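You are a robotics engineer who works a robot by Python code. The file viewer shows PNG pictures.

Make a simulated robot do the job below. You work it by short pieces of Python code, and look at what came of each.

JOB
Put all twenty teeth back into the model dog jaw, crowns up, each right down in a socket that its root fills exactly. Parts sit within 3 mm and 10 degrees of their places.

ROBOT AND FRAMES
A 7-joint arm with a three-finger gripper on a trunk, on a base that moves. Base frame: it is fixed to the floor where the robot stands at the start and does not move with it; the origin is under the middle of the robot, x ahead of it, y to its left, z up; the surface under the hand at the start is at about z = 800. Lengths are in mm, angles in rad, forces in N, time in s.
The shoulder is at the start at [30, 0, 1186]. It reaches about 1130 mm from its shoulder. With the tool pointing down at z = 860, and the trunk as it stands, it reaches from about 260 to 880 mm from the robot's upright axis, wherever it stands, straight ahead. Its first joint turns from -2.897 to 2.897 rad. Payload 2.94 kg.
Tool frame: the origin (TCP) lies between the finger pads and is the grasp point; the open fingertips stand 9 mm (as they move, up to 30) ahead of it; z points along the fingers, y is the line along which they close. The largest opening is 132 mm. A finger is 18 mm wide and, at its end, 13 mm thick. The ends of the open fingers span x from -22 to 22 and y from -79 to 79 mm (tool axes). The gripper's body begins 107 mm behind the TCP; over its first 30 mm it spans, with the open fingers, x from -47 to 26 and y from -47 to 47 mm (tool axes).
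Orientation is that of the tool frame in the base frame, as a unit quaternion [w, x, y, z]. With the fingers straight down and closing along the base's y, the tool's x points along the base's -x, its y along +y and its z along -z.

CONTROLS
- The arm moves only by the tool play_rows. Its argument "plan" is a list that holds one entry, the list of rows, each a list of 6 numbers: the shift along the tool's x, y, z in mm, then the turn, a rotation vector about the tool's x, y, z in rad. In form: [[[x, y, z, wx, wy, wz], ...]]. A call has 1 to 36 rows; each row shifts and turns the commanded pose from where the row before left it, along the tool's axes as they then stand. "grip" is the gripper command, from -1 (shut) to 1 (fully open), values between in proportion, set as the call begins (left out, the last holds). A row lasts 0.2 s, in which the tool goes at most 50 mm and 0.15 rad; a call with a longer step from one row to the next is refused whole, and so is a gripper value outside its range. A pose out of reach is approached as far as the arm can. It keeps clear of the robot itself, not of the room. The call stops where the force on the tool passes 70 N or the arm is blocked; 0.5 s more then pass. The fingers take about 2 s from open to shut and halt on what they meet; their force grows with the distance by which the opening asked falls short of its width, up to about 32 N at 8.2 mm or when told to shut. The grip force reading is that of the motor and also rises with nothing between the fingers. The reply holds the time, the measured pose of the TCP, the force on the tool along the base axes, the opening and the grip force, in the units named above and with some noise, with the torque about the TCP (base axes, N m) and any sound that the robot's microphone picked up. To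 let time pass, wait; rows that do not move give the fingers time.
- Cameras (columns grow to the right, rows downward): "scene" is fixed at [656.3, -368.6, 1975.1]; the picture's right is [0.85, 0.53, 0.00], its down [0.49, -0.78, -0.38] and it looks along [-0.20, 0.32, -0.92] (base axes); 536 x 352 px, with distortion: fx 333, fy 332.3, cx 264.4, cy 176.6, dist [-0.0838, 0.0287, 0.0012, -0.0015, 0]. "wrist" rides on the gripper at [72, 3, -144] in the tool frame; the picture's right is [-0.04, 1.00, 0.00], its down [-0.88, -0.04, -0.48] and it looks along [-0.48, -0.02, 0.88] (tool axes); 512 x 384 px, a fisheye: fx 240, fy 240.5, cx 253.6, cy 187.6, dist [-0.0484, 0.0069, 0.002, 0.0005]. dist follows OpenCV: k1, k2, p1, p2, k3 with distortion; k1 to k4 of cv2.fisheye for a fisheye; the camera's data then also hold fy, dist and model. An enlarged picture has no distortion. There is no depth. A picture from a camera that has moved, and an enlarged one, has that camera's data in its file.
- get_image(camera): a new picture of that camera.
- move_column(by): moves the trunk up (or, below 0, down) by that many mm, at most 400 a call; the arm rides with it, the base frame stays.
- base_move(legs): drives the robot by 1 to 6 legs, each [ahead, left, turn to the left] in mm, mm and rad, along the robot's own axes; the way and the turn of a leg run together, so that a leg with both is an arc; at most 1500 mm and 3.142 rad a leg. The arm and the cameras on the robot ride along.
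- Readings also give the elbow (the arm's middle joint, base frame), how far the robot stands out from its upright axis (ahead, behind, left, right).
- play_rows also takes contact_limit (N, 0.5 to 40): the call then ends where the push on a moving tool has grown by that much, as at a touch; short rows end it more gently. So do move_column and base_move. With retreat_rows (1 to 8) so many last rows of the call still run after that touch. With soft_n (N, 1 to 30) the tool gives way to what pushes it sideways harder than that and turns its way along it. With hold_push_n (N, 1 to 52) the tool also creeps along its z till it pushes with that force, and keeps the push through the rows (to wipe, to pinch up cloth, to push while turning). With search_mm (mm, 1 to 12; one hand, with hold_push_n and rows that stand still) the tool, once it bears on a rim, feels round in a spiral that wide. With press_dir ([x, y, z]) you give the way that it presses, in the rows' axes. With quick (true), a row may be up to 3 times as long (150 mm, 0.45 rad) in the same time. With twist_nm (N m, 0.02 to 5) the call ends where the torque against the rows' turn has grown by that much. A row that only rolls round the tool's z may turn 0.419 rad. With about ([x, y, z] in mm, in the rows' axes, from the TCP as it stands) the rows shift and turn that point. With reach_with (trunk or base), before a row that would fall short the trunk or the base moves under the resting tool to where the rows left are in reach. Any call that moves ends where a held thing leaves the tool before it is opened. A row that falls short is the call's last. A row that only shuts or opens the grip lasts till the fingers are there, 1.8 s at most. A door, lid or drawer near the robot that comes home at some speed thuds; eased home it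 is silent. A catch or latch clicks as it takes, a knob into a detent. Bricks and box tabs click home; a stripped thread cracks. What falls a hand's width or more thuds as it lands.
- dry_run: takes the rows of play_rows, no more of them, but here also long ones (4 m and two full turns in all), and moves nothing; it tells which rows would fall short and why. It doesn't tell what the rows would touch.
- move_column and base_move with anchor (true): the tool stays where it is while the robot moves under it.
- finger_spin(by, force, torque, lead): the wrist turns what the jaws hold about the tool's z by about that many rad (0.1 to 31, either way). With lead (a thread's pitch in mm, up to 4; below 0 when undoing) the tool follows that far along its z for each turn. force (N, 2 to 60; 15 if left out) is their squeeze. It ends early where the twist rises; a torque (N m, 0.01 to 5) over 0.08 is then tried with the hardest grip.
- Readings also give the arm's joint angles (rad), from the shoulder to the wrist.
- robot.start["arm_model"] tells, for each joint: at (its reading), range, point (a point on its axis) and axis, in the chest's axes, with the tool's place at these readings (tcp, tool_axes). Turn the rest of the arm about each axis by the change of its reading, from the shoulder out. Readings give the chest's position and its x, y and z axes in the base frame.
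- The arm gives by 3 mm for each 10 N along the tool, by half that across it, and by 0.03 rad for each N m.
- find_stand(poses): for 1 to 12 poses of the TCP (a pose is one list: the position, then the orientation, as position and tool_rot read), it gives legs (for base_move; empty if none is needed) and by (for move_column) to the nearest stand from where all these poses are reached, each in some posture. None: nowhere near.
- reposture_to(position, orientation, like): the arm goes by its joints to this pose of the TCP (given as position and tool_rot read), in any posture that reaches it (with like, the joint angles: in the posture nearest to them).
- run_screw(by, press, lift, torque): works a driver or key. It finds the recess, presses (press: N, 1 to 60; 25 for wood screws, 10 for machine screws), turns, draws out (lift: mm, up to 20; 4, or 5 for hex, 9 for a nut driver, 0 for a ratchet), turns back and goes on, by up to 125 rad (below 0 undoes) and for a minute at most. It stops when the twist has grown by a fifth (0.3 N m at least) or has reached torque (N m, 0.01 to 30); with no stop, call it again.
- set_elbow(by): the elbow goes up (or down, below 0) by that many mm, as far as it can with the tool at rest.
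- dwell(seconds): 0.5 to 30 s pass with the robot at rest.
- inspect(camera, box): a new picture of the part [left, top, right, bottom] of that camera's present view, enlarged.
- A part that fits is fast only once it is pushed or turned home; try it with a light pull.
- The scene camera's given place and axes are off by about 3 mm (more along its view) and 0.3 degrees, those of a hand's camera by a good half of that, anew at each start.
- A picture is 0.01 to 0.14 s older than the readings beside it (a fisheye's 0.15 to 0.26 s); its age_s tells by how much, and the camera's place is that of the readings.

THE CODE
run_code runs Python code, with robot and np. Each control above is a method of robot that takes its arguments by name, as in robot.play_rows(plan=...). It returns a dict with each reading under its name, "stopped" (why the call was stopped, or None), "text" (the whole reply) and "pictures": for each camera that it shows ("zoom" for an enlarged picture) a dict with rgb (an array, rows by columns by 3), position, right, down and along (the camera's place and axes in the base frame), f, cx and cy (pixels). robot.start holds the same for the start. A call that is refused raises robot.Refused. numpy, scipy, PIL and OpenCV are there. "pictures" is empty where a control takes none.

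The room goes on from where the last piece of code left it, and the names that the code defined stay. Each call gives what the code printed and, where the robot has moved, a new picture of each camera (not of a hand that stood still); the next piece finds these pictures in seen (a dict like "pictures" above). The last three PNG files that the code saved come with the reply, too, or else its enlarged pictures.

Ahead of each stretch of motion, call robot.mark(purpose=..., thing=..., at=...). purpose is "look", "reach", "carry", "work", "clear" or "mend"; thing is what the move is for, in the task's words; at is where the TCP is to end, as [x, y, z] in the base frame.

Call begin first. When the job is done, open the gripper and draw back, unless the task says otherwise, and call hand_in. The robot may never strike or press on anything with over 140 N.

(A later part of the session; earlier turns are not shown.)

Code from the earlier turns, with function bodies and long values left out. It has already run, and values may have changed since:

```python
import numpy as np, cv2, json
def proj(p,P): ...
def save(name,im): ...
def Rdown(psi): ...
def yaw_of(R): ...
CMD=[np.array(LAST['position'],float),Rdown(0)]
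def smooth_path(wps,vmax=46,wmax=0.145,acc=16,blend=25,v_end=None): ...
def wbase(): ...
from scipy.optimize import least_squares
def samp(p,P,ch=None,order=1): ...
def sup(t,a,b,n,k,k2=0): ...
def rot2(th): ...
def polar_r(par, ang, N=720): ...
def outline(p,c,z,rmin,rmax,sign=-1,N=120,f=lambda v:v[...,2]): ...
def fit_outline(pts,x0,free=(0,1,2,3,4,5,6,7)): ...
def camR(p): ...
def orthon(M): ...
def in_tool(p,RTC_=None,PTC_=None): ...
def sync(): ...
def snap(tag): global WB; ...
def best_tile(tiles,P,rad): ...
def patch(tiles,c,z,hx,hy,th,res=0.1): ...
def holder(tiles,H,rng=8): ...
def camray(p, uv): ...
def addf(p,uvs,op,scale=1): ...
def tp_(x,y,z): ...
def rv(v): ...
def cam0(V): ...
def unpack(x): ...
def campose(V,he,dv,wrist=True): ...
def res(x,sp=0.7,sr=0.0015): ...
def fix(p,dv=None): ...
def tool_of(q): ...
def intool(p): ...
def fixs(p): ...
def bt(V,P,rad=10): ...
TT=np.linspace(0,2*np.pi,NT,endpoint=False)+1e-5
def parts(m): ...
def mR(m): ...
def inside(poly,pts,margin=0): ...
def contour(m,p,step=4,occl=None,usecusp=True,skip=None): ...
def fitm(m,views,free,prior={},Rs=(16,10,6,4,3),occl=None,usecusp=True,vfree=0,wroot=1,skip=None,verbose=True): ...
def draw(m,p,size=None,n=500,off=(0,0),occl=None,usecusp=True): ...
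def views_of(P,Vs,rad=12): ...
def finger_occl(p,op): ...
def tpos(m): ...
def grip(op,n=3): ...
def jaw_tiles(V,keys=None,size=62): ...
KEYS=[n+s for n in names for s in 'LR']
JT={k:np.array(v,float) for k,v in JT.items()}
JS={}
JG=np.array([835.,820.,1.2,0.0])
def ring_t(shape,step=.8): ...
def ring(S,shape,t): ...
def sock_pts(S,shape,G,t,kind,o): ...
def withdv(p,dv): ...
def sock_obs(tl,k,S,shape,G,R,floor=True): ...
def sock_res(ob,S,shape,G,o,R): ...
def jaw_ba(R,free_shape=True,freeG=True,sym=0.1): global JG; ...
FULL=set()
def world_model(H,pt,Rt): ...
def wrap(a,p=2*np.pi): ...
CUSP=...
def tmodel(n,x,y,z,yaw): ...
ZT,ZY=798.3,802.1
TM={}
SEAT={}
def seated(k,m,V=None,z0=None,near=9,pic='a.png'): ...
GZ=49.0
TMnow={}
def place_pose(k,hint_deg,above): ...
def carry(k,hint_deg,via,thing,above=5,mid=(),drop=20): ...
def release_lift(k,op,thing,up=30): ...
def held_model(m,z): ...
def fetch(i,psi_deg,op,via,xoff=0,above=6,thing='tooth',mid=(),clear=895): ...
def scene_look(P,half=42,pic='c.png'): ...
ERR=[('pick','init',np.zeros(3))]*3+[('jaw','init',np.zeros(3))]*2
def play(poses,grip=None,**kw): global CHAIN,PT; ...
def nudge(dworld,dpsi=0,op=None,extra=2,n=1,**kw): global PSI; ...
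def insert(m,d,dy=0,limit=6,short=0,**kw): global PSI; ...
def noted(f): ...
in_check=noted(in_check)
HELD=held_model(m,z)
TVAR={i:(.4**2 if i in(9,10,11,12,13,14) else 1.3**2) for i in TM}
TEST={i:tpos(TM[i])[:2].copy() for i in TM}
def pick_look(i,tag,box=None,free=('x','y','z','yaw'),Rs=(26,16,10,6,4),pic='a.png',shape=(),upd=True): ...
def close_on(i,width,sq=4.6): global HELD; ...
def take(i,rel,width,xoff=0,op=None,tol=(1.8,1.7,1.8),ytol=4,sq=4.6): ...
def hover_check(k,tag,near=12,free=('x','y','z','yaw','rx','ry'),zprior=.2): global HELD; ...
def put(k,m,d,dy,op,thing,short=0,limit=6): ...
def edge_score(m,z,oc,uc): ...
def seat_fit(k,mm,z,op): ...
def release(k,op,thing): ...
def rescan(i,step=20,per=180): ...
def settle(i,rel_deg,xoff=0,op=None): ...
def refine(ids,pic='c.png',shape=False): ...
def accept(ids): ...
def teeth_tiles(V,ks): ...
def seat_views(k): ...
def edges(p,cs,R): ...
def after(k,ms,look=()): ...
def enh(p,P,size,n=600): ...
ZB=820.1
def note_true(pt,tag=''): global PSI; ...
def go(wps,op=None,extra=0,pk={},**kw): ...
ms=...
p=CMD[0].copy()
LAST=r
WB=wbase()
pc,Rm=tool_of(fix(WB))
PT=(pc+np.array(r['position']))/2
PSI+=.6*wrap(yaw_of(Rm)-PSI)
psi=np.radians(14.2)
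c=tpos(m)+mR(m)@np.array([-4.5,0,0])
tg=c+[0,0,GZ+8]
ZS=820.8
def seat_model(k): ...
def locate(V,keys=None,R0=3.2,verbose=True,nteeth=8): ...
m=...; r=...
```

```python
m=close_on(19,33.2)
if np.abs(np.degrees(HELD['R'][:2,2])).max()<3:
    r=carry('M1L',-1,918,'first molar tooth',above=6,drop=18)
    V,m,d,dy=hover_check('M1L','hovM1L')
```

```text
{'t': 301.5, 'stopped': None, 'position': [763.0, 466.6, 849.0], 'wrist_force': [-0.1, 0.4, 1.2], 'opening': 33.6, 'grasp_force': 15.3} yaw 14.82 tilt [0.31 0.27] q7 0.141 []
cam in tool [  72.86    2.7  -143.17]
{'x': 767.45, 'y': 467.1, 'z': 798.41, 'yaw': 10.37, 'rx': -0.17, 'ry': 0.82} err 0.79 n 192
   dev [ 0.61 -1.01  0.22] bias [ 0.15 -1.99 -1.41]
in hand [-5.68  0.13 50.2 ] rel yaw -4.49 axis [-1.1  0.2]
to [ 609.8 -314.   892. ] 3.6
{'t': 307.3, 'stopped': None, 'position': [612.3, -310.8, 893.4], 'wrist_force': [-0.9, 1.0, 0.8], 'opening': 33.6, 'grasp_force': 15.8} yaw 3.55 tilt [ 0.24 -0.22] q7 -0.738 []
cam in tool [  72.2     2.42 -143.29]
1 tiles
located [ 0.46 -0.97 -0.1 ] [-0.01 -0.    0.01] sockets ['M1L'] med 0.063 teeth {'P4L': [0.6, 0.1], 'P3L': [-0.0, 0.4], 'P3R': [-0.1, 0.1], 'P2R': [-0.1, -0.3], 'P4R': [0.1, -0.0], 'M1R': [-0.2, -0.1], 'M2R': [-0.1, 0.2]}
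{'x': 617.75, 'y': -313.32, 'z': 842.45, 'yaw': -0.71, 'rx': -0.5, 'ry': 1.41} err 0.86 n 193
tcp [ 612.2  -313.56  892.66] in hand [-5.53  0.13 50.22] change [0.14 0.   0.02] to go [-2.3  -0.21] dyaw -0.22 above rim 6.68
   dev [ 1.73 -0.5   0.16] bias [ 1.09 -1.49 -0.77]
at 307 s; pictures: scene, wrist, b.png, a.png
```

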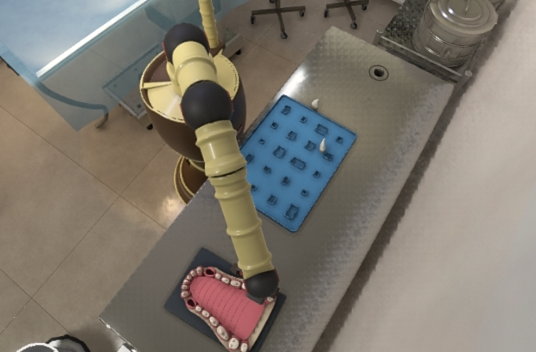

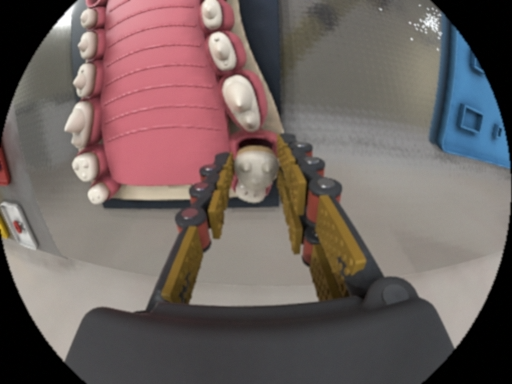

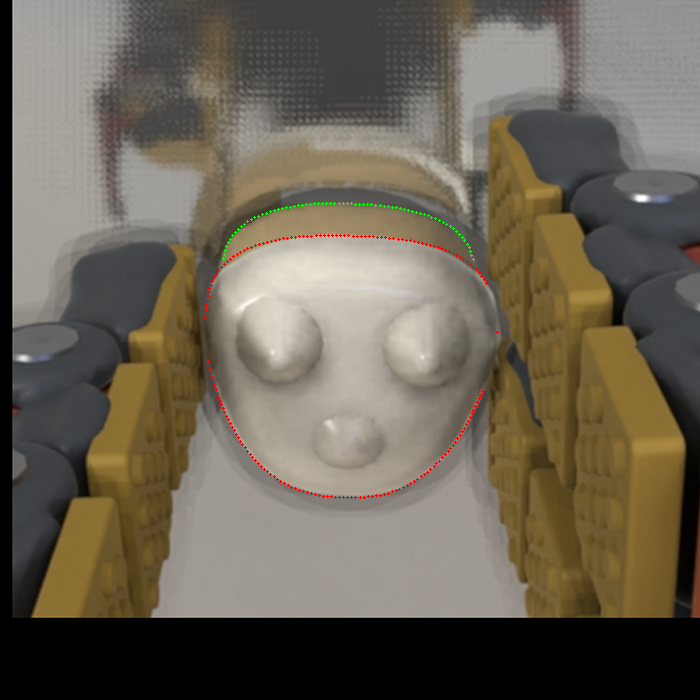

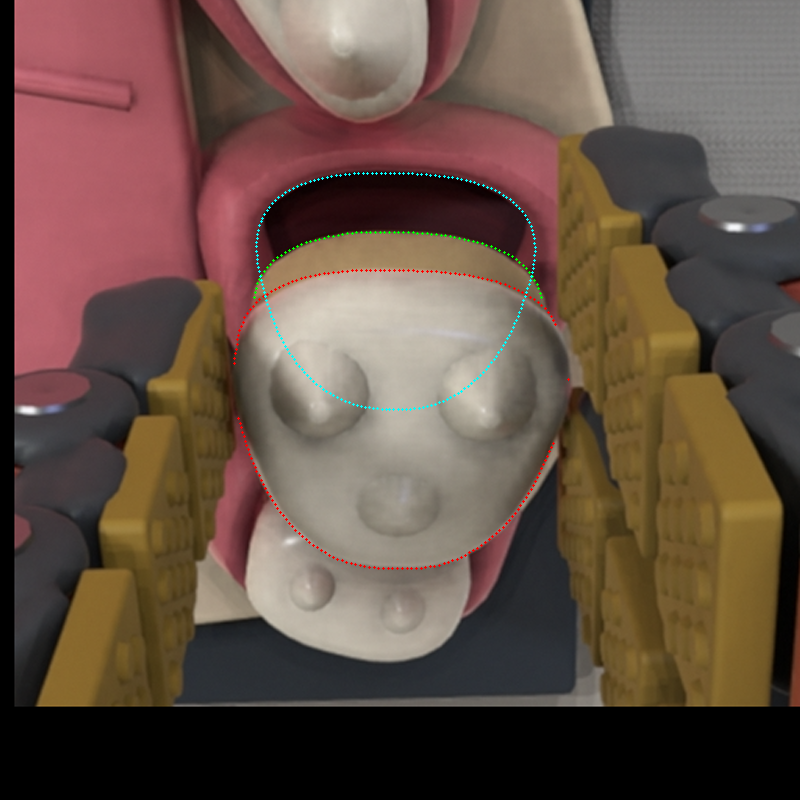

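```python
ms=put('M1L',m,d,dy*.7,43,'first molar tooth',limit=7)
def fetch_tall(i,psi_deg,op,xoff,thing):
    m=TM[i]; psi=np.radians(psi_deg); c=tpos(m)+mR(m)@np.array([xoff,0,0]); tg=c+[0,0,GZ+7]
    robot.mark(purpose='reach',thing=thing,at=(c+[0,0,GZ]).tolist())
    p=CMD[0]; via=945
    return go([[p[0],p[1],via,PSI],[tg[0],tg[1],via,psi],list(tg)+[psi]],op=op,extra=2,pk=dict(blend=[via-(925 if 'CL' in FULL else 895),via-912-(m['z']-ZT)],acc=14))
if after('M1L',ms,['P4L','M2L','M1R','P4R']):
    TM[2].update(CUSP['C'],k=-.257); TM[7].update(k=-.257)
    r=fetch_tall(2,-25.7,40,-4.3,'canine tooth')
    m,pt,Rt=pick_look(2,'pre2',shape=('tx','ht','ca','cb'))
```

```text
{'t': 309.7, 'stopped': None, 'position': [610.2, -313.5, 872.1], 'wrist_force': [1.0, -2.1, -0.4], 'opening': 33.6, 'grasp_force': 15.4} yaw 3.55 tilt [ 0.24 -0.34] q7 -0.74 []
aim z 870.3 mean force [0.27, -2.36, -0.01]
cam in tool [  73.82    2.04 -142.2 ]
0 tiles
located [1.54 1.65 0.46] [ 0.   -0.    0.01] sockets [] med -1.000 teeth {'P3L': [-0.1, 0.1], 'P4L': [0.5, -0.1], 'P3R': [-0.1, -0.0], 'P4R': [0.1, -0.1], 'M1R': [-0.2, -0.1], 'M2R': [-0.0, 0.1]}
{'x': 615.34, 'y': -313.25, 'z': 820.9} err 0.53 n 193
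tcp [ 609.79 -313.59  870.93] bottom z 820.90 off [-0.11  0.28] slip [ 0.07  0.04 -0.18]
   dev [ 0.48 -0.03  0.49] bias [ 1.28 -1.5  -0.57]
{'t': 310.7, 'stopped': None, 'position': [609.9, -313.1, 871.6], 'wrist_force': [-0.4, -0.8, -0.2], 'opening': 42.8, 'grasp_force': 0.1} yaw 3.55 tilt [ 0.12 -0.23] q7 -0.74 []
cam in tool [  73.81    2.12 -142.15]
0 tiles
located [1.87 2.44 0.82] [ 0.   -0.01  0.01] sockets [] med -1.000 teeth {'P3L': [-0.1, 0.0], 'P4L': [0.6, -0.2], 'P3R': [-0.1, 0.0], 'P4R': [0.1, -0.1], 'M1R': [-0.3, -0.1], 'M2R': [-0.1, 0.1]}
{'x': 615.46, 'y': -313.49, 'z': 820.5, 'yaw': -1.31} err 0.74 n 219
   dev [0.48 0.88 0.28] bias [ 1.43 -1.24 -0.49]
{'t': 316.8, 'stopped': None, 'position': [402.3, 422.5, 855.5], 'wrist_force': [0.0, 0.3, -0.5], 'opening': 39.6, 'grasp_force': 0.1} yaw -25.77 tilt [0. 0.] q7 1.077 []
cam in tool [  72.37    3.16 -142.7 ]
{'x': 404.67, 'y': 421.65, 'z': 798.32, 'yaw': -31.08, 'tx': 15.79, 'ht': 79.67, 'ca': 29.18, 'cb': 5.86} err 0.59 n 218
   dev [ 0.96 -0.35  1.19] bias [ 0.85 -1.92 -0.84]
tcp [402.18 422.13 855.02] tooth in tool [-2.65  0.82 56.7 ] rel yaw -5.37
at 317 s; pictures: scene, wrist, c.png, a.png
```

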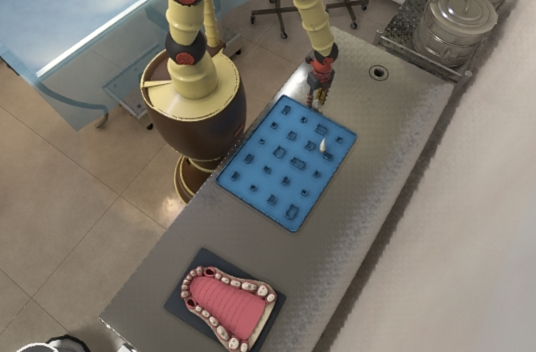

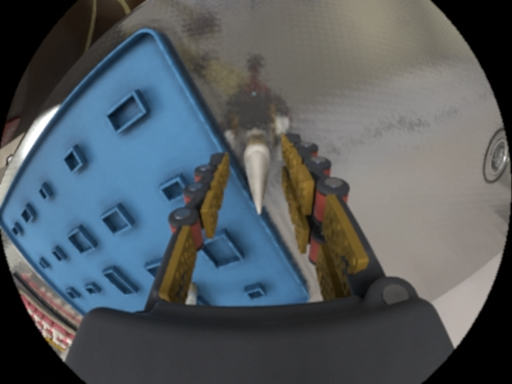

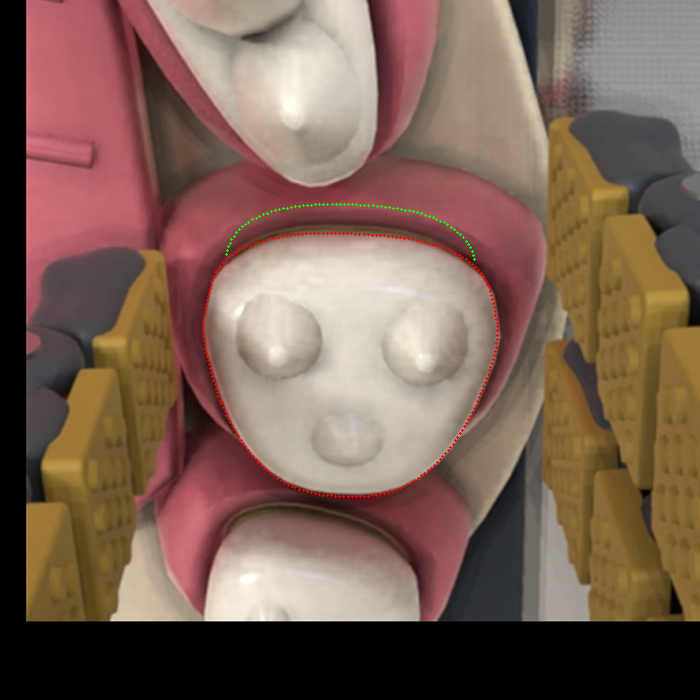

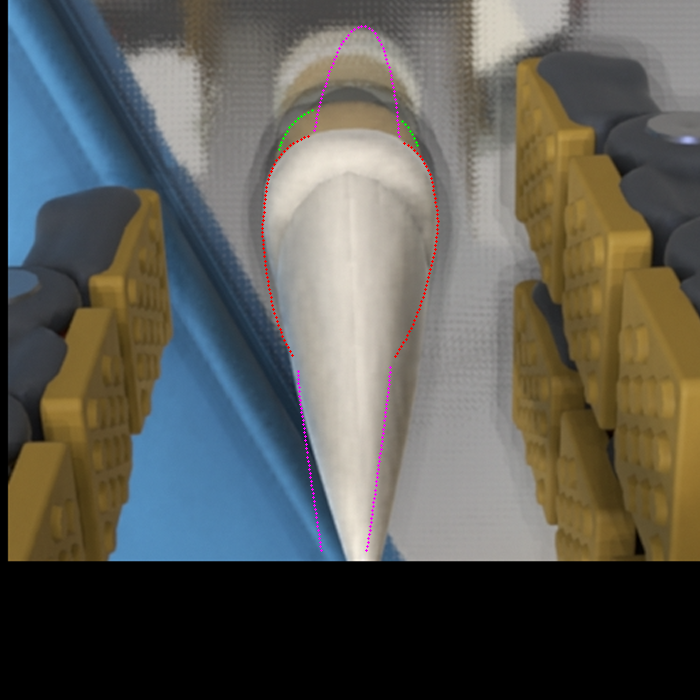

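```python
print(TEST[2],TVAR[2])
BIGBOX=[196,108,316,228]
m,pt,Rt=pick_look(2,'pre2b')
print(tpos(m),np.degrees(m['yaw']))
z=TMnow[2][1]
save('b.png',cv2.resize(z['rgb'],(900,900),interpolation=cv2.INTER_CUBIC))
```

```text
[404.91612821 421.65705729] 0.33800000000000013
cam in tool [  72.37    3.16 -142.7 ]
{'x': 404.74, 'y': 422.22, 'z': 798.29, 'yaw': -25.65} err 0.51 n 175
   dev [ 0.85 -0.6   1.19] bias [ 0.82 -1.99 -0.84]
tcp [402.04 421.81 855.02] tooth in tool [-2.47  1.36 56.72] rel yaw 0.06
[404.83898721 421.90503923 798.2916315 ] -25.65154519386305
at 317 s; pictures: a.png, b.png
```

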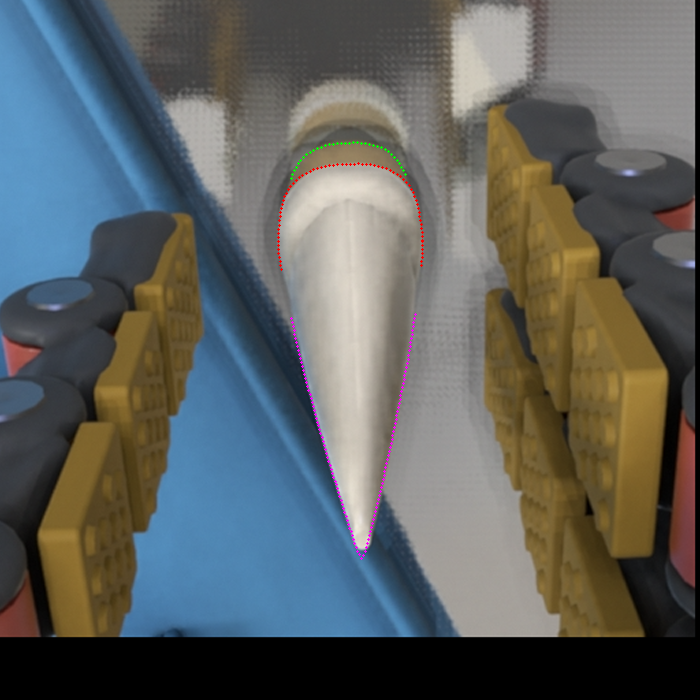

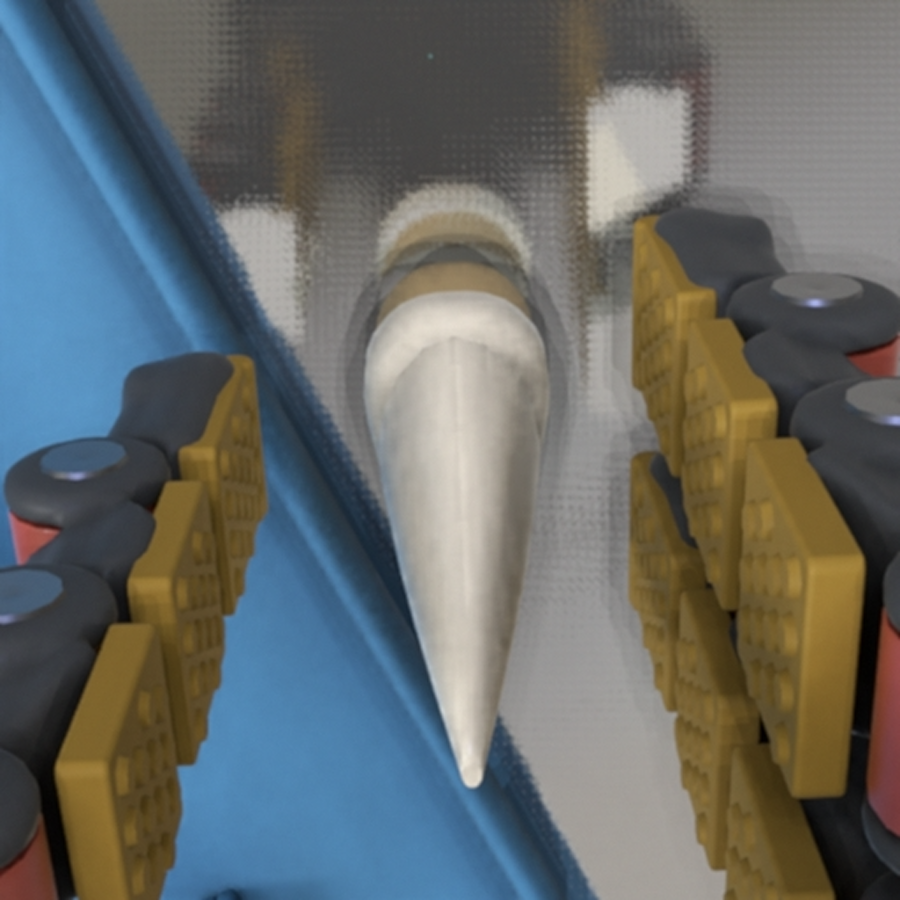

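```python
m=TMnow[2][0]
o=sup(TT,m['a']+m['o'],m['b']+m['o'],m['n'],m['k'],m['k2'])
up=o[o[:,1]>0]; up=up[np.argsort(up[:,0])]
print([(x,round(float(np.interp(x,up[:,0],up[:,1])),2)) for x in(-12,-10,-8.5,-6,-4.3,-2,0,3,6)])
BIGBOX=[196,112,316,232]
mh=take(2,0,20.3,xoff=-4.3,op=31)
print(LAST['opening'],LAST.get('grip force'))
```

```text
[(-12, 8.16), (-10, 9.3), (-8.5, 9.76), (-6, 10.05), (-4.3, 10.03), (-2, 9.8), (0, 9.51), (3, 8.95), (6, 8.17)]
settle [-1.07  1.96 -7.72] 0.06
{'t': 318.0, 'stopped': None, 'position': [401.0, 424.4, 847.8], 'wrist_force': [0.1, 0.1, -0.5], 'opening': 31.0, 'grasp_force': 0.1} yaw -25.77 tilt [-0.03 -0.11] q7 1.084 []
cam in tool [  71.87    1.75 -142.34]
{'x': 405.69, 'y': 422.44, 'z': 798.31, 'yaw': -25.88} err 0.53 n 190
   dev [-0.47 -0.85  0.3 ] bias [ 0.71 -2.19 -0.77]
tcp [400.   422.99 847.13] tooth in tool [-4.96  1.43 48.82] rel yaw -0.06
{'t': 319.1, 'stopped': None, 'position': [400.6, 423.7, 846.1], 'wrist_force': [-0.7, -0.3, -0.2], 'opening': 20.7, 'grasp_force': 15.1} yaw -25.77 tilt [0.36 0.04] q7 1.086 []
cam in tool [  72.62    2.8  -145.99]
{'x': 405.28, 'y': 421.24, 'z': 798.34, 'yaw': -26.1, 'rx': 0.71, 'ry': 0.38} err 0.41 n 167
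   dev [-0.41 -0.63  0.27] bias [ 0.63 -2.32 -0.71]
in hand [-5.4   0.47 48.83] rel yaw -0.36 axis [-0.9 -0.3]
20.7 None
at 319 s; pictures: scene, wrist, a.png, b.png
```

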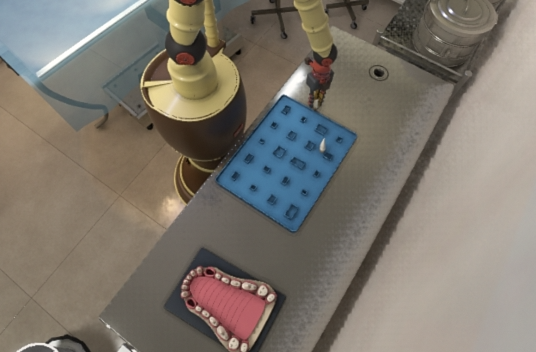

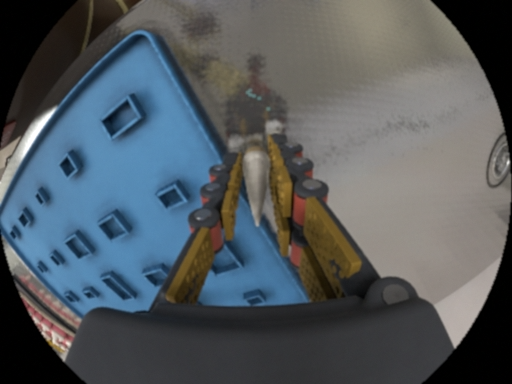

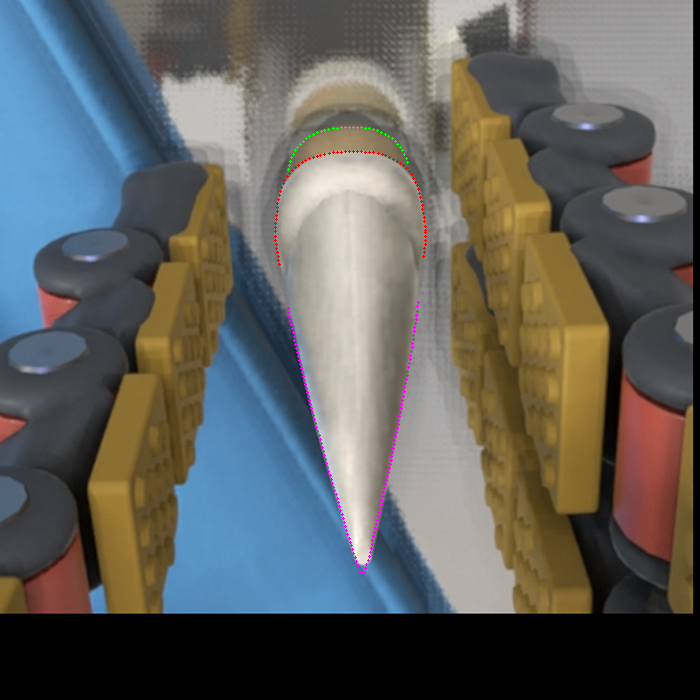

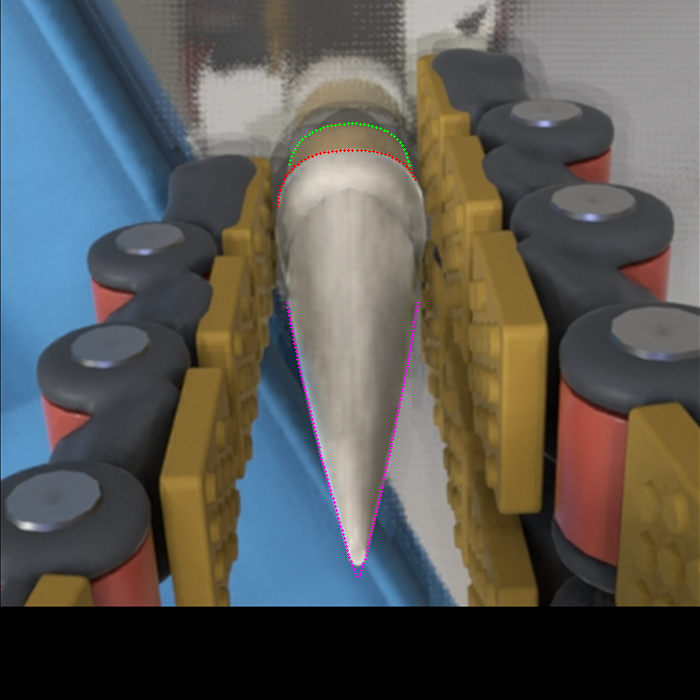

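```python
def fing_clear(p,psi,op,skip=()):
    R=Rdown(psi); out={}
    for k,m in SEAT.items():
        if k in skip: continue
        ps=parts(m); P=np.vstack(ps[1:])
        # densify cusp
        Q=(P-p)@R
        best=1e9
        for xc,sg in((0,-1),(13.2,1),(-13.2,1)):
            for (y0,y1,z0,z1,w) in((0,14,-45,30.5,9.5),(3,20,-45,12,11)):
                lo=np.array([xc-w,min(sg*(op/2+y0),sg*(op/2+y1)),z0]); hi=np.array([xc+w,max(sg*(op/2+y0),sg*(op/2+y1)),z1])
                dd=np.linalg.norm(np.maximum(np.maximum(lo-Q,Q-hi),0),axis=1).min(); best=min(best,dd)
        if best<25: out[k]=round(float(best),1)
    return out
tg,psi=place_pose('CL',13,6); print(tg,np.degrees(psi))
pf=tg-[0,0,6+15.5]
for op in(20.7,32,40): print(op,fing_clear(pf,psi,op))
for k in('I3L','P1L','I2L','I3R','P1R'): print(k,tpos(SEAT[k]).round(1),SEAT[k]['ht'])
```

```text
[ 428.75913492 -357.84338528  890.60088573] 13.192398786090202
20.7 {'I3L': 9.1, 'P1L': 9.7}
32 {'I3L': 11.5, 'P1L': 14.3}
40 {'I3L': 13.4, 'P1L': 17.8}
I3L [ 402.4 -371.3  822.2] 45.34285000693096
P1L [ 465.2 -351.8  821.4] 34.0
I2L [ 390.7 -389.3  820.3] 38.911308094421365
I3R [ 406.6 -456.5  821.6] 45.3
P1R [ 471.  -469.6  820.9] 34.0
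at 319 s; pictures: none, as the robot has not moved
```

```python
r=carry('CL',13,918,'canine tooth',above=6,drop=20)
V,m,d,dy=hover_check('CL','hovCL')
```

```text
to [ 428.8 -357.8  890.6] 13.2
{'t': 324.8, 'stopped': None, 'position': [428.1, -356.0, 889.8], 'wrist_force': [0.0, -0.3, -1.0], 'opening': 20.7, 'grasp_force': 15.2} yaw 12.97 tilt [-0.01  0.11] q7 -1.138 []
cam in tool [  71.93    3.72 -141.51]
2 tiles
located [-0.22  0.44  0.37] [ 0.    0.   -0.01] sockets ['CL', 'CR'] med 0.061 teeth {'I2L': [-0.3, -0.1], 'I3L': [0.1, 0.3], 'I1L': [0.3, -0.1], 'I1R': [-0.2, -0.1], 'I2R': [-0.1, -0.5], 'I3R': [0.1, -0.1], 'P1R': [0.0, 0.2], 'P2R': [0.2, 0.4]}
{'x': 432.76, 'y': -354.14, 'z': 839.02, 'yaw': 13.76, 'rx': -0.01, 'ry': 1.25} err 0.47 n 167
tcp [ 427.81 -355.93  887.87] in hand [-5.29  0.58 48.85] change [0.11 0.11 0.01] to go [ 1.16 -2.02] dyaw -0.94 above rim 3.25
   dev [-1.43  0.69 -2.31] bias [ 0.92 -1.38 -1.01]
at 325 s; pictures: scene, wrist, a.png
```

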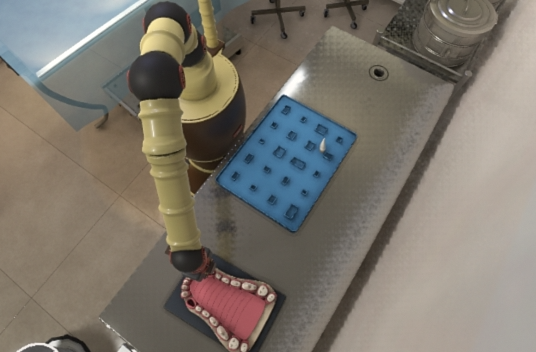

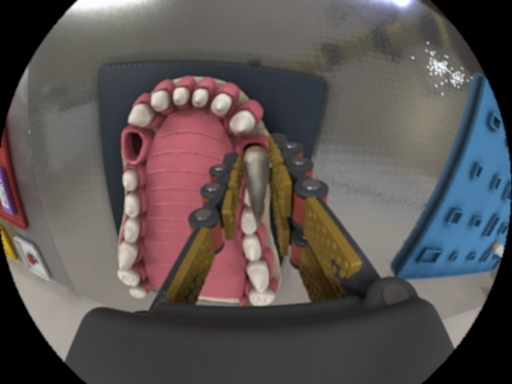

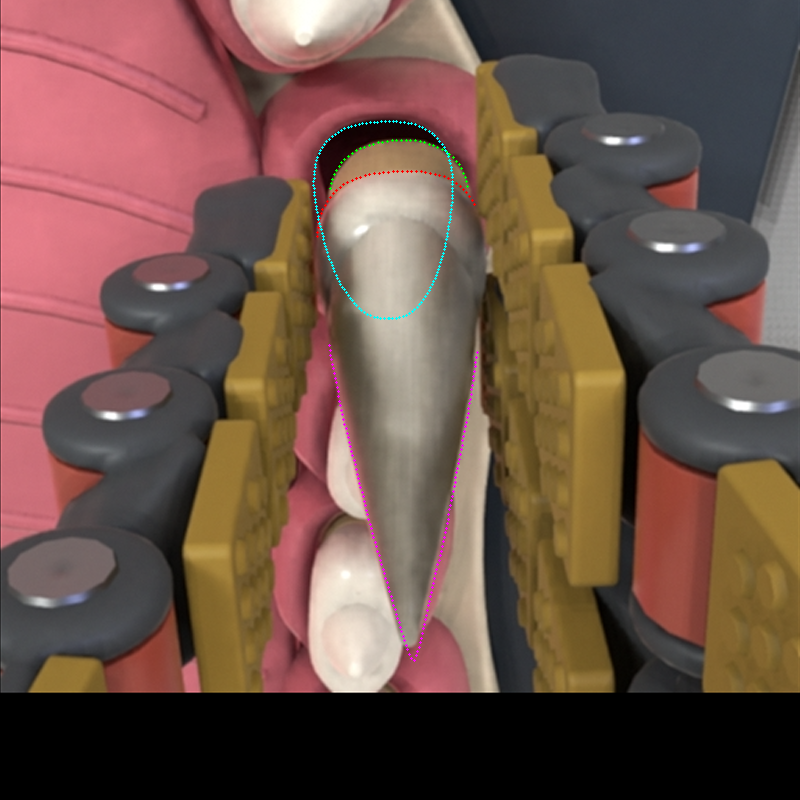

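```python
ms=put('CL',m,d,dy*.7,36,'canine tooth',limit=7)
print(ms and tpos(ms))
if ms is not None:
    print(after('CL',ms,['I3L','P1L','I3R','P1R']))
```

```text
{'t': 327.2, 'stopped': None, 'position': [429.1, -356.3, 872.4], 'wrist_force': [-0.8, -3.2, 1.0], 'opening': 20.7, 'grasp_force': 15.2} yaw 12.52 tilt [-0.1  -0.13] q7 -1.126 []
aim z 869.0 mean force [-1.28, -1.89, 0.52]
cam in tool [  72.73    1.17 -143.74]
1 tiles
located [ 0.25  1.31 -0.73] [ 0.    0.   -0.01] sockets ['CR'] med 0.053 teeth {'I2L': [-0.4, -0.0], 'I1L': [0.2, -0.1], 'I1R': [-0.3, -0.0], 'I2R': [-0.1, -0.5], 'I3R': [0.1, -0.1], 'P1R': [0.1, 0.1], 'P2R': [0.3, 0.3]}
{'x': 433.96, 'y': -355.76, 'z': 822.77} err 0.33 n 167
tcp [ 429.02 -357.48  871.64] bottom z 822.77 off [0.05 0.4 ] slip [-0.05 -0.05  0.01]
   dev [-0.48  0.64  1.36] bias [ 0.82 -1.25 -0.72]
NOT RELEASED
None
at 327 s; pictures: scene, wrist, a.png
```

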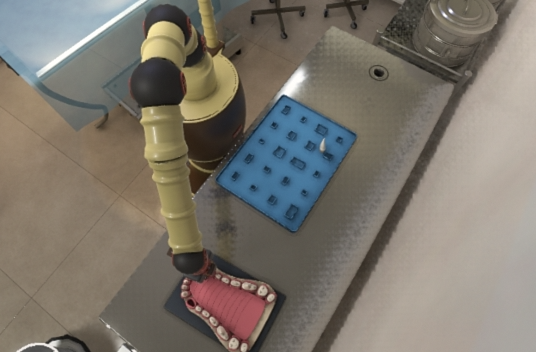

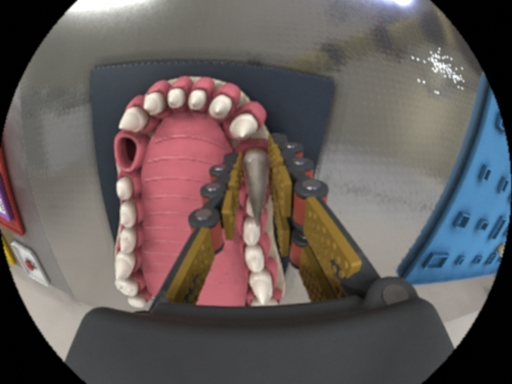

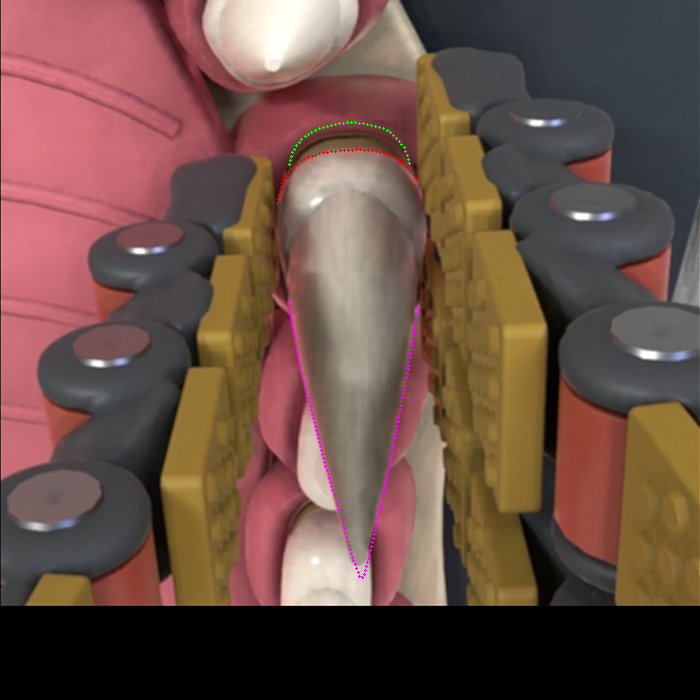

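```python
robot.mark(purpose='carry',thing='canine tooth',at=(PT+[0,-.4,-2.3]).tolist())
p1=CMD[0]+[-.1,-.5,-2.2]
r=play([(p1,Rdown(PSI))]*2,contact_limit=7)
mi=in_check('CL','inCL2')
if mi['z']<822.8:
    ms=release('CL',36,'canine tooth'); print(tpos(ms)); print(after('CL',ms,['I3L','P1L','I3R','P1R']))
```

```text
{'t': 327.8, 'stopped': None, 'position': [429.3, -357.4, 868.7], 'wrist_force': [-2.9, 0.8, 2.5], 'opening': 20.7, 'grasp_force': 14.8} yaw 12.40 tilt [-0.25  0.2 ] q7 -1.129 []
cam in tool [  73.57    1.34 -144.64]
1 tiles
located [1.09 1.93 0.63] [-0.   -0.01 -0.  ] sockets ['CR'] med 0.116 teeth {'I2L': [-0.1, -0.3], 'I1L': [0.3, -0.1], 'I1R': [-0.2, -0.0], 'I2R': [0.0, -0.6], 'I3R': [0.2, -0.2], 'P1R': [-0.0, 0.1], 'P2R': [0.1, 0.1]}
{'x': 434.15, 'y': -355.98, 'z': 821.36} err 0.30 n 166
tcp [ 429.31 -357.94  870.24] bottom z 821.36 off [0.24 0.18] slip [-0.05 -0.06  0.01]
   dev [-0.08  0.57  1.81] bias [ 0.8  -1.14 -0.37]
{'t': 329.9, 'stopped': None, 'position': [428.9, -357.4, 868.9], 'wrist_force': [0.8, -0.2, 0.2], 'opening': 35.7, 'grasp_force': 0.1} yaw 12.40 tilt [-0.25  0.2 ] q7 -1.129 []
cam in tool [  73.49    1.23 -144.64]
1 tiles
located [ 1.07  1.93 -0.02] [-0. -0. -0.] sockets ['CR'] med 0.075 teeth {'I2L': [-0.2, -0.1], 'I1L': [0.3, -0.1], 'I1R': [-0.1, 0.0], 'I2R': [-0.0, -0.6], 'I3R': [0.1, -0.2], 'P1R': [-0.0, 0.2], 'P2R': [0.2, 0.2]}
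{'x': 433.92, 'y': -356.16, 'z': 822.11, 'yaw': 12.34} err 0.41 n 191
   dev [-0.39  0.39  1.13] bias [ 0.74 -1.07 -0.18]
[ 433.91786021 -356.15689246  822.11238446]
True
at 330 s; pictures: scene, wrist, a.png, c.png
```

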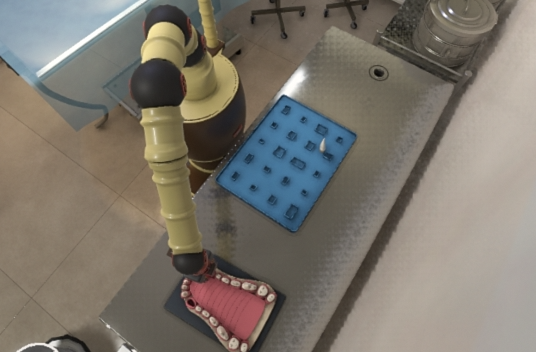

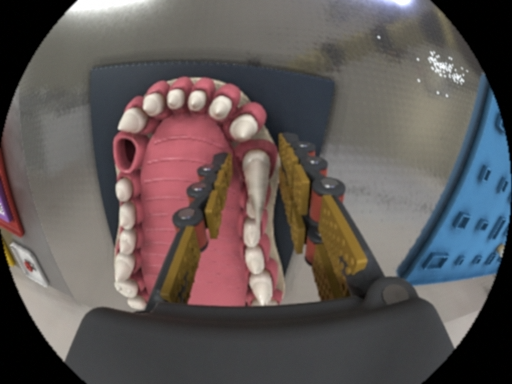

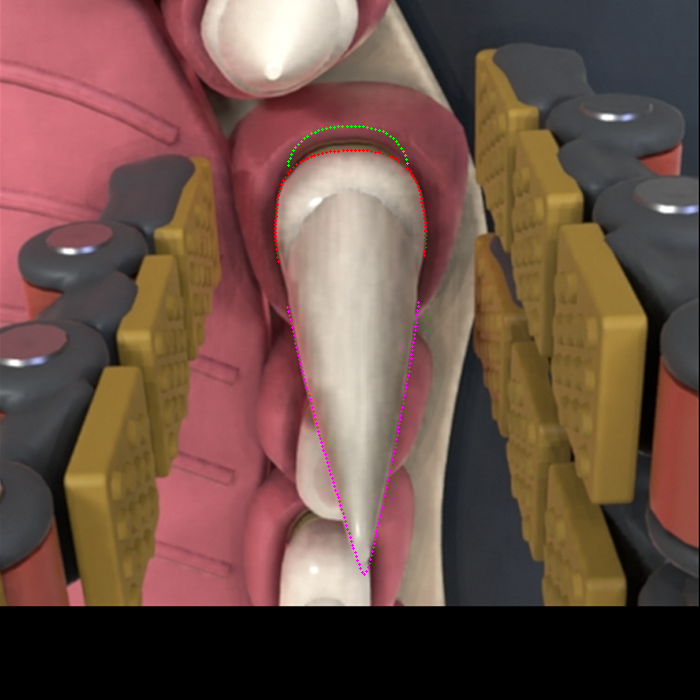

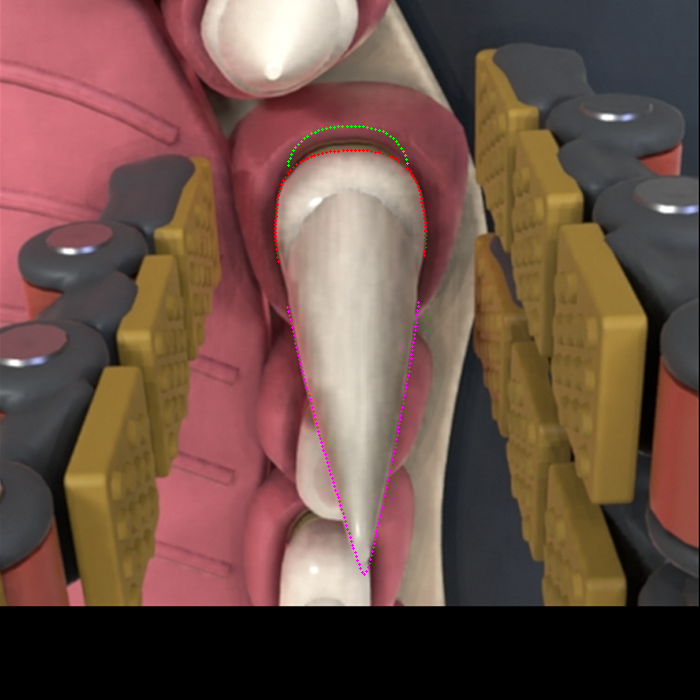

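```python
SEAT['CL']=dict(SEAT['CL'])
for ps_ in(-187.2,-7.2):
    yaw=JS['CR'][2]; p=np.r_[JS['CR'][:2]-4.3*np.array([np.cos(yaw),np.sin(yaw)]),ZB+49]
    print(ps_,[fing_clear(p,np.radians(ps_),op) for op in(20.7,36)])
r=fetch_tall(7,-52.4,40,-4.3,'canine tooth')
BIGBOX=[196,100,316,220]
m,pt,Rt=pick_look(7,'pre7')
```

```text
-187.2 [{'I3R': 10.3, 'P1R': 9.3}, {'I3R': 12.9, 'P1R': 16.0}]
-7.2 [{'I2R': 14.2, 'I3R': 0.0, 'P1R': 6.3}, {'I2R': 14.2, 'I1R': 23.6, 'I3R': 2.9, 'P1R': 12.3}]
{'t': 335.1, 'stopped': None, 'position': [529.5, 257.6, 855.1], 'wrist_force': [0.1, -0.3, -0.6], 'opening': 39.6, 'grasp_force': 0.1} yaw -52.21 tilt [ 0.16 -0.2 ] q7 1.117 []
cam in tool [  71.38    1.43 -144.22]
{'x': 526.21, 'y': 260.3, 'z': 802.12, 'yaw': 128.1} err 0.43 n 106
   dev [ 0.09  0.17 -1.62] bias [ 0.57 -1.96 -0.88]
tcp [528.51 256.92 855.27] tooth in tool [ 4.39  0.29 53.15] rel yaw -179.78
at 335 s; pictures: scene, wrist, a.png
```

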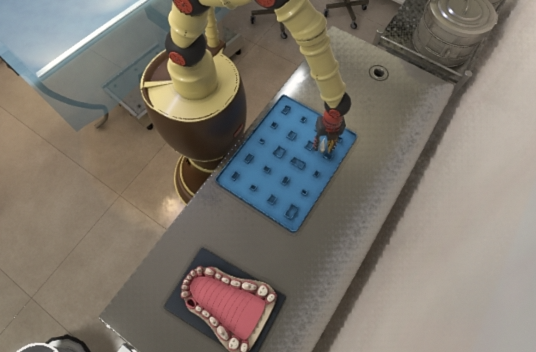

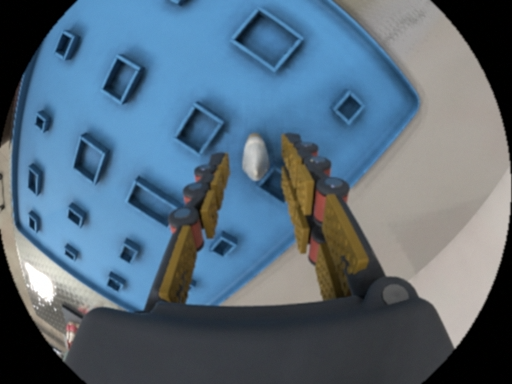

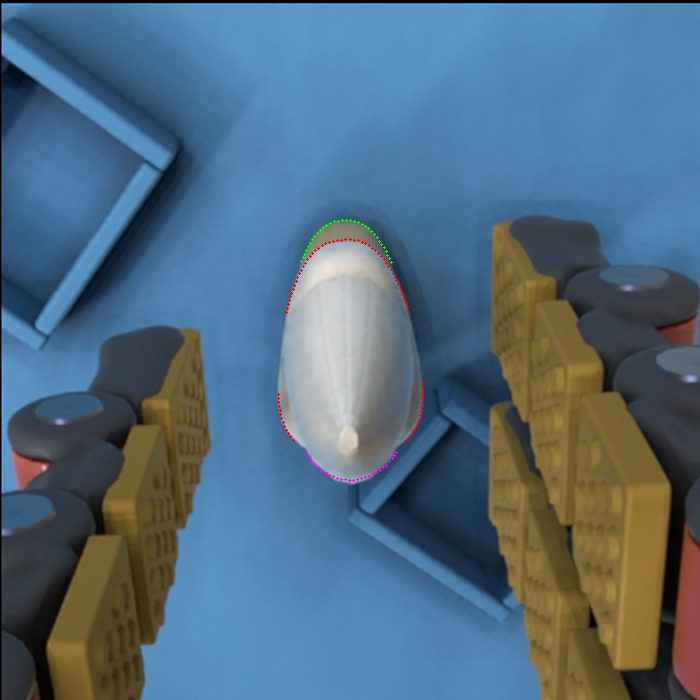

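```python
mh=take(7,180,20.3,xoff=-4.3,op=31)
```

```text
settle [ 0.27  0.18 -4.16] 0.22
{'t': 336.1, 'stopped': None, 'position': [529.2, 258.1, 851.5], 'wrist_force': [0.0, 0.3, -1.0], 'opening': 30.3, 'grasp_force': 0.1} yaw -52.21 tilt [ 0.05 -0.15] q7 1.121 []
cam in tool [  71.36    4.12 -143.  ]
{'x': 525.89, 'y': 261.51, 'z': 802.17, 'yaw': 128.16} err 0.54 n 108
   dev [ 0.68  0.3  -0.62] bias [ 0.69 -1.9  -0.99]
tcp [529.54 257.38 851.11] tooth in tool [ 5.05 -0.53 48.94] rel yaw -179.75
{'t': 337.6, 'stopped': None, 'position': [529.6, 257.4, 850.3], 'wrist_force': [-0.4, 0.0, 0.1], 'opening': 20.5, 'grasp_force': 15.7} yaw -52.21 tilt [0.41 0.05] q7 1.115 []
cam in tool [  72.59    3.06 -144.35]
{'x': 525.88, 'y': 262.21, 'z': 802.2, 'yaw': 129.72, 'rx': -0.3, 'ry': 0.27} err 0.49 n 93
   dev [ 0.43  0.26 -0.78] bias [ 0.76 -1.86 -1.11]
in hand [ 6.02  0.06 48.62] rel yaw -178.16 axis [-0.   0.6]
at 338 s; pictures: scene, wrist, a.png, b.png
```

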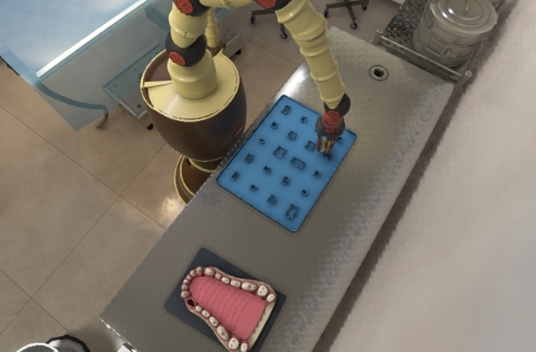

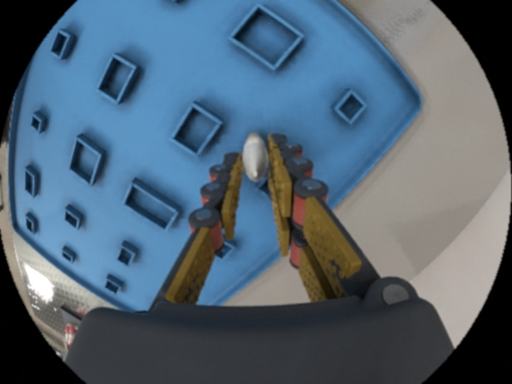

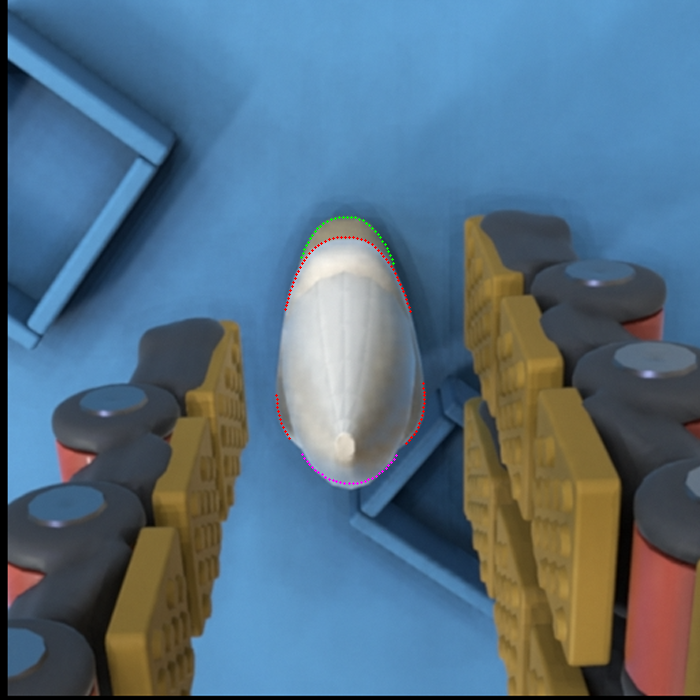

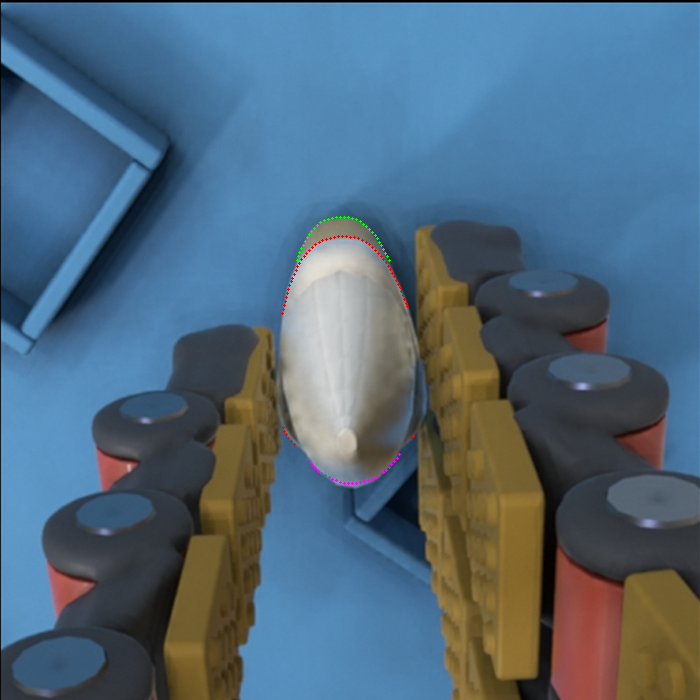

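```python
tg,psi=place_pose('CR',-187,6); p=CMD[0]; via=965; drop=20; top=via
P=smooth_path([list(p)+[PSI],[p[0],p[1],via,PSI],[tg[0],tg[1],top,psi],list(tg)+[psi]],blend=[via-p[2]-22,top-tg[2]-drop*.5],acc=13)
P=np.array(P); PP=np.vstack([np.linspace(P[i],P[i+1],6)[:-1] for i in range(len(P)-1)])
allp={k:np.vstack(parts(mm)[1:]) for k,mm in SEAT.items()}
from scipy.spatial import cKDTree
tree=cKDTree(np.vstack(list(allp.values())))
worst=[]
for q in PP:
    if q[1]<-280:
        mw=world_model(HELD,q[:3],Rdown(q[3])); dd=tree.query(np.vstack(parts(mw)[:2]))[0].min(); fc=fing_clear(q[:3],q[3],20.5)
        worst.append((round(dd,1),min(fc.values()) if fc else 99,q[:3].round(0).tolist()))
print(sorted(worst)[:3],sorted(worst,key=lambda a:a[1])[:3]); print([w for w in worst if -380<w[2][1]<-330]); print(len(P))
if min(w[0] for w in worst if w[2][1]>-450)>12:
    r=carry('CR',-187,via,'canine tooth',above=6,drop=drop)
    V,m,d,dy=hover_check('CR','hovCR')
```

```text
[(np.float64(8.3), 13.5, [434.0, -467.0, 892.0]), (np.float64(8.9), 14.3, [434.0, -467.0, 893.0]), (np.float64(9.5), 14.8, [434.0, -467.0, 895.0])] [(np.float64(8.3), 13.5, [434.0, -467.0, 892.0]), (np.float64(8.9), 14.3, [434.0, -467.0, 893.0]), (np.float64(9.5), 14.8, [434.0, -467.0, 895.0])]
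[(np.float64(21.6), 99, [451.0, -337.0, 965.0]), (np.float64(19.3), 99, [450.0, -345.0, 965.0]), (np.float64(19.5), 99, [448.0, -354.0, 965.0]), (np.float64(19.4), 99, [447.0, -362.0, 965.0]), (np.float64(21.7), 99, [446.0, -371.0, 965.0])]
23
to [ 433.5 -467.5  890.4] -189.0
{'t': 343.4, 'stopped': None, 'position': [433.2, -465.7, 892.3], 'wrist_force': [-0.4, -1.1, -0.1], 'opening': 20.5, 'grasp_force': 15.0} yaw 170.94 tilt [ 0.11 -0.01] q7 2.3 []
cam in tool [  71.51    4.01 -142.86]
1 tiles
located [-1.61 -2.75 -0.58] [-0.02  0.01 -0.  ] sockets ['CR'] med 0.125 teeth {'P2L': [0.1, 0.1], 'P1L': [-0.1, -0.1], 'CL': [0.2, -0.3], 'P3L': [-0.6, 0.4], 'P4L': [0.1, 0.4]}
{'x': 438.02, 'y': -469.6, 'z': 842.04, 'yaw': -7.11, 'rx': 0.65, 'ry': -0.76} err 0.59 n 93
tcp [ 431.66 -468.6   890.58] in hand [ 6.14 -0.05 48.58] change [ 0.12 -0.11 -0.04] to go [1.44 1.11] dyaw -0.10 above rim 6.28
   dev [-1.44 -1.46 -0.73] bias [ 0.54 -1.4  -0.54]
at 343 s; pictures: scene, wrist, a.png
```

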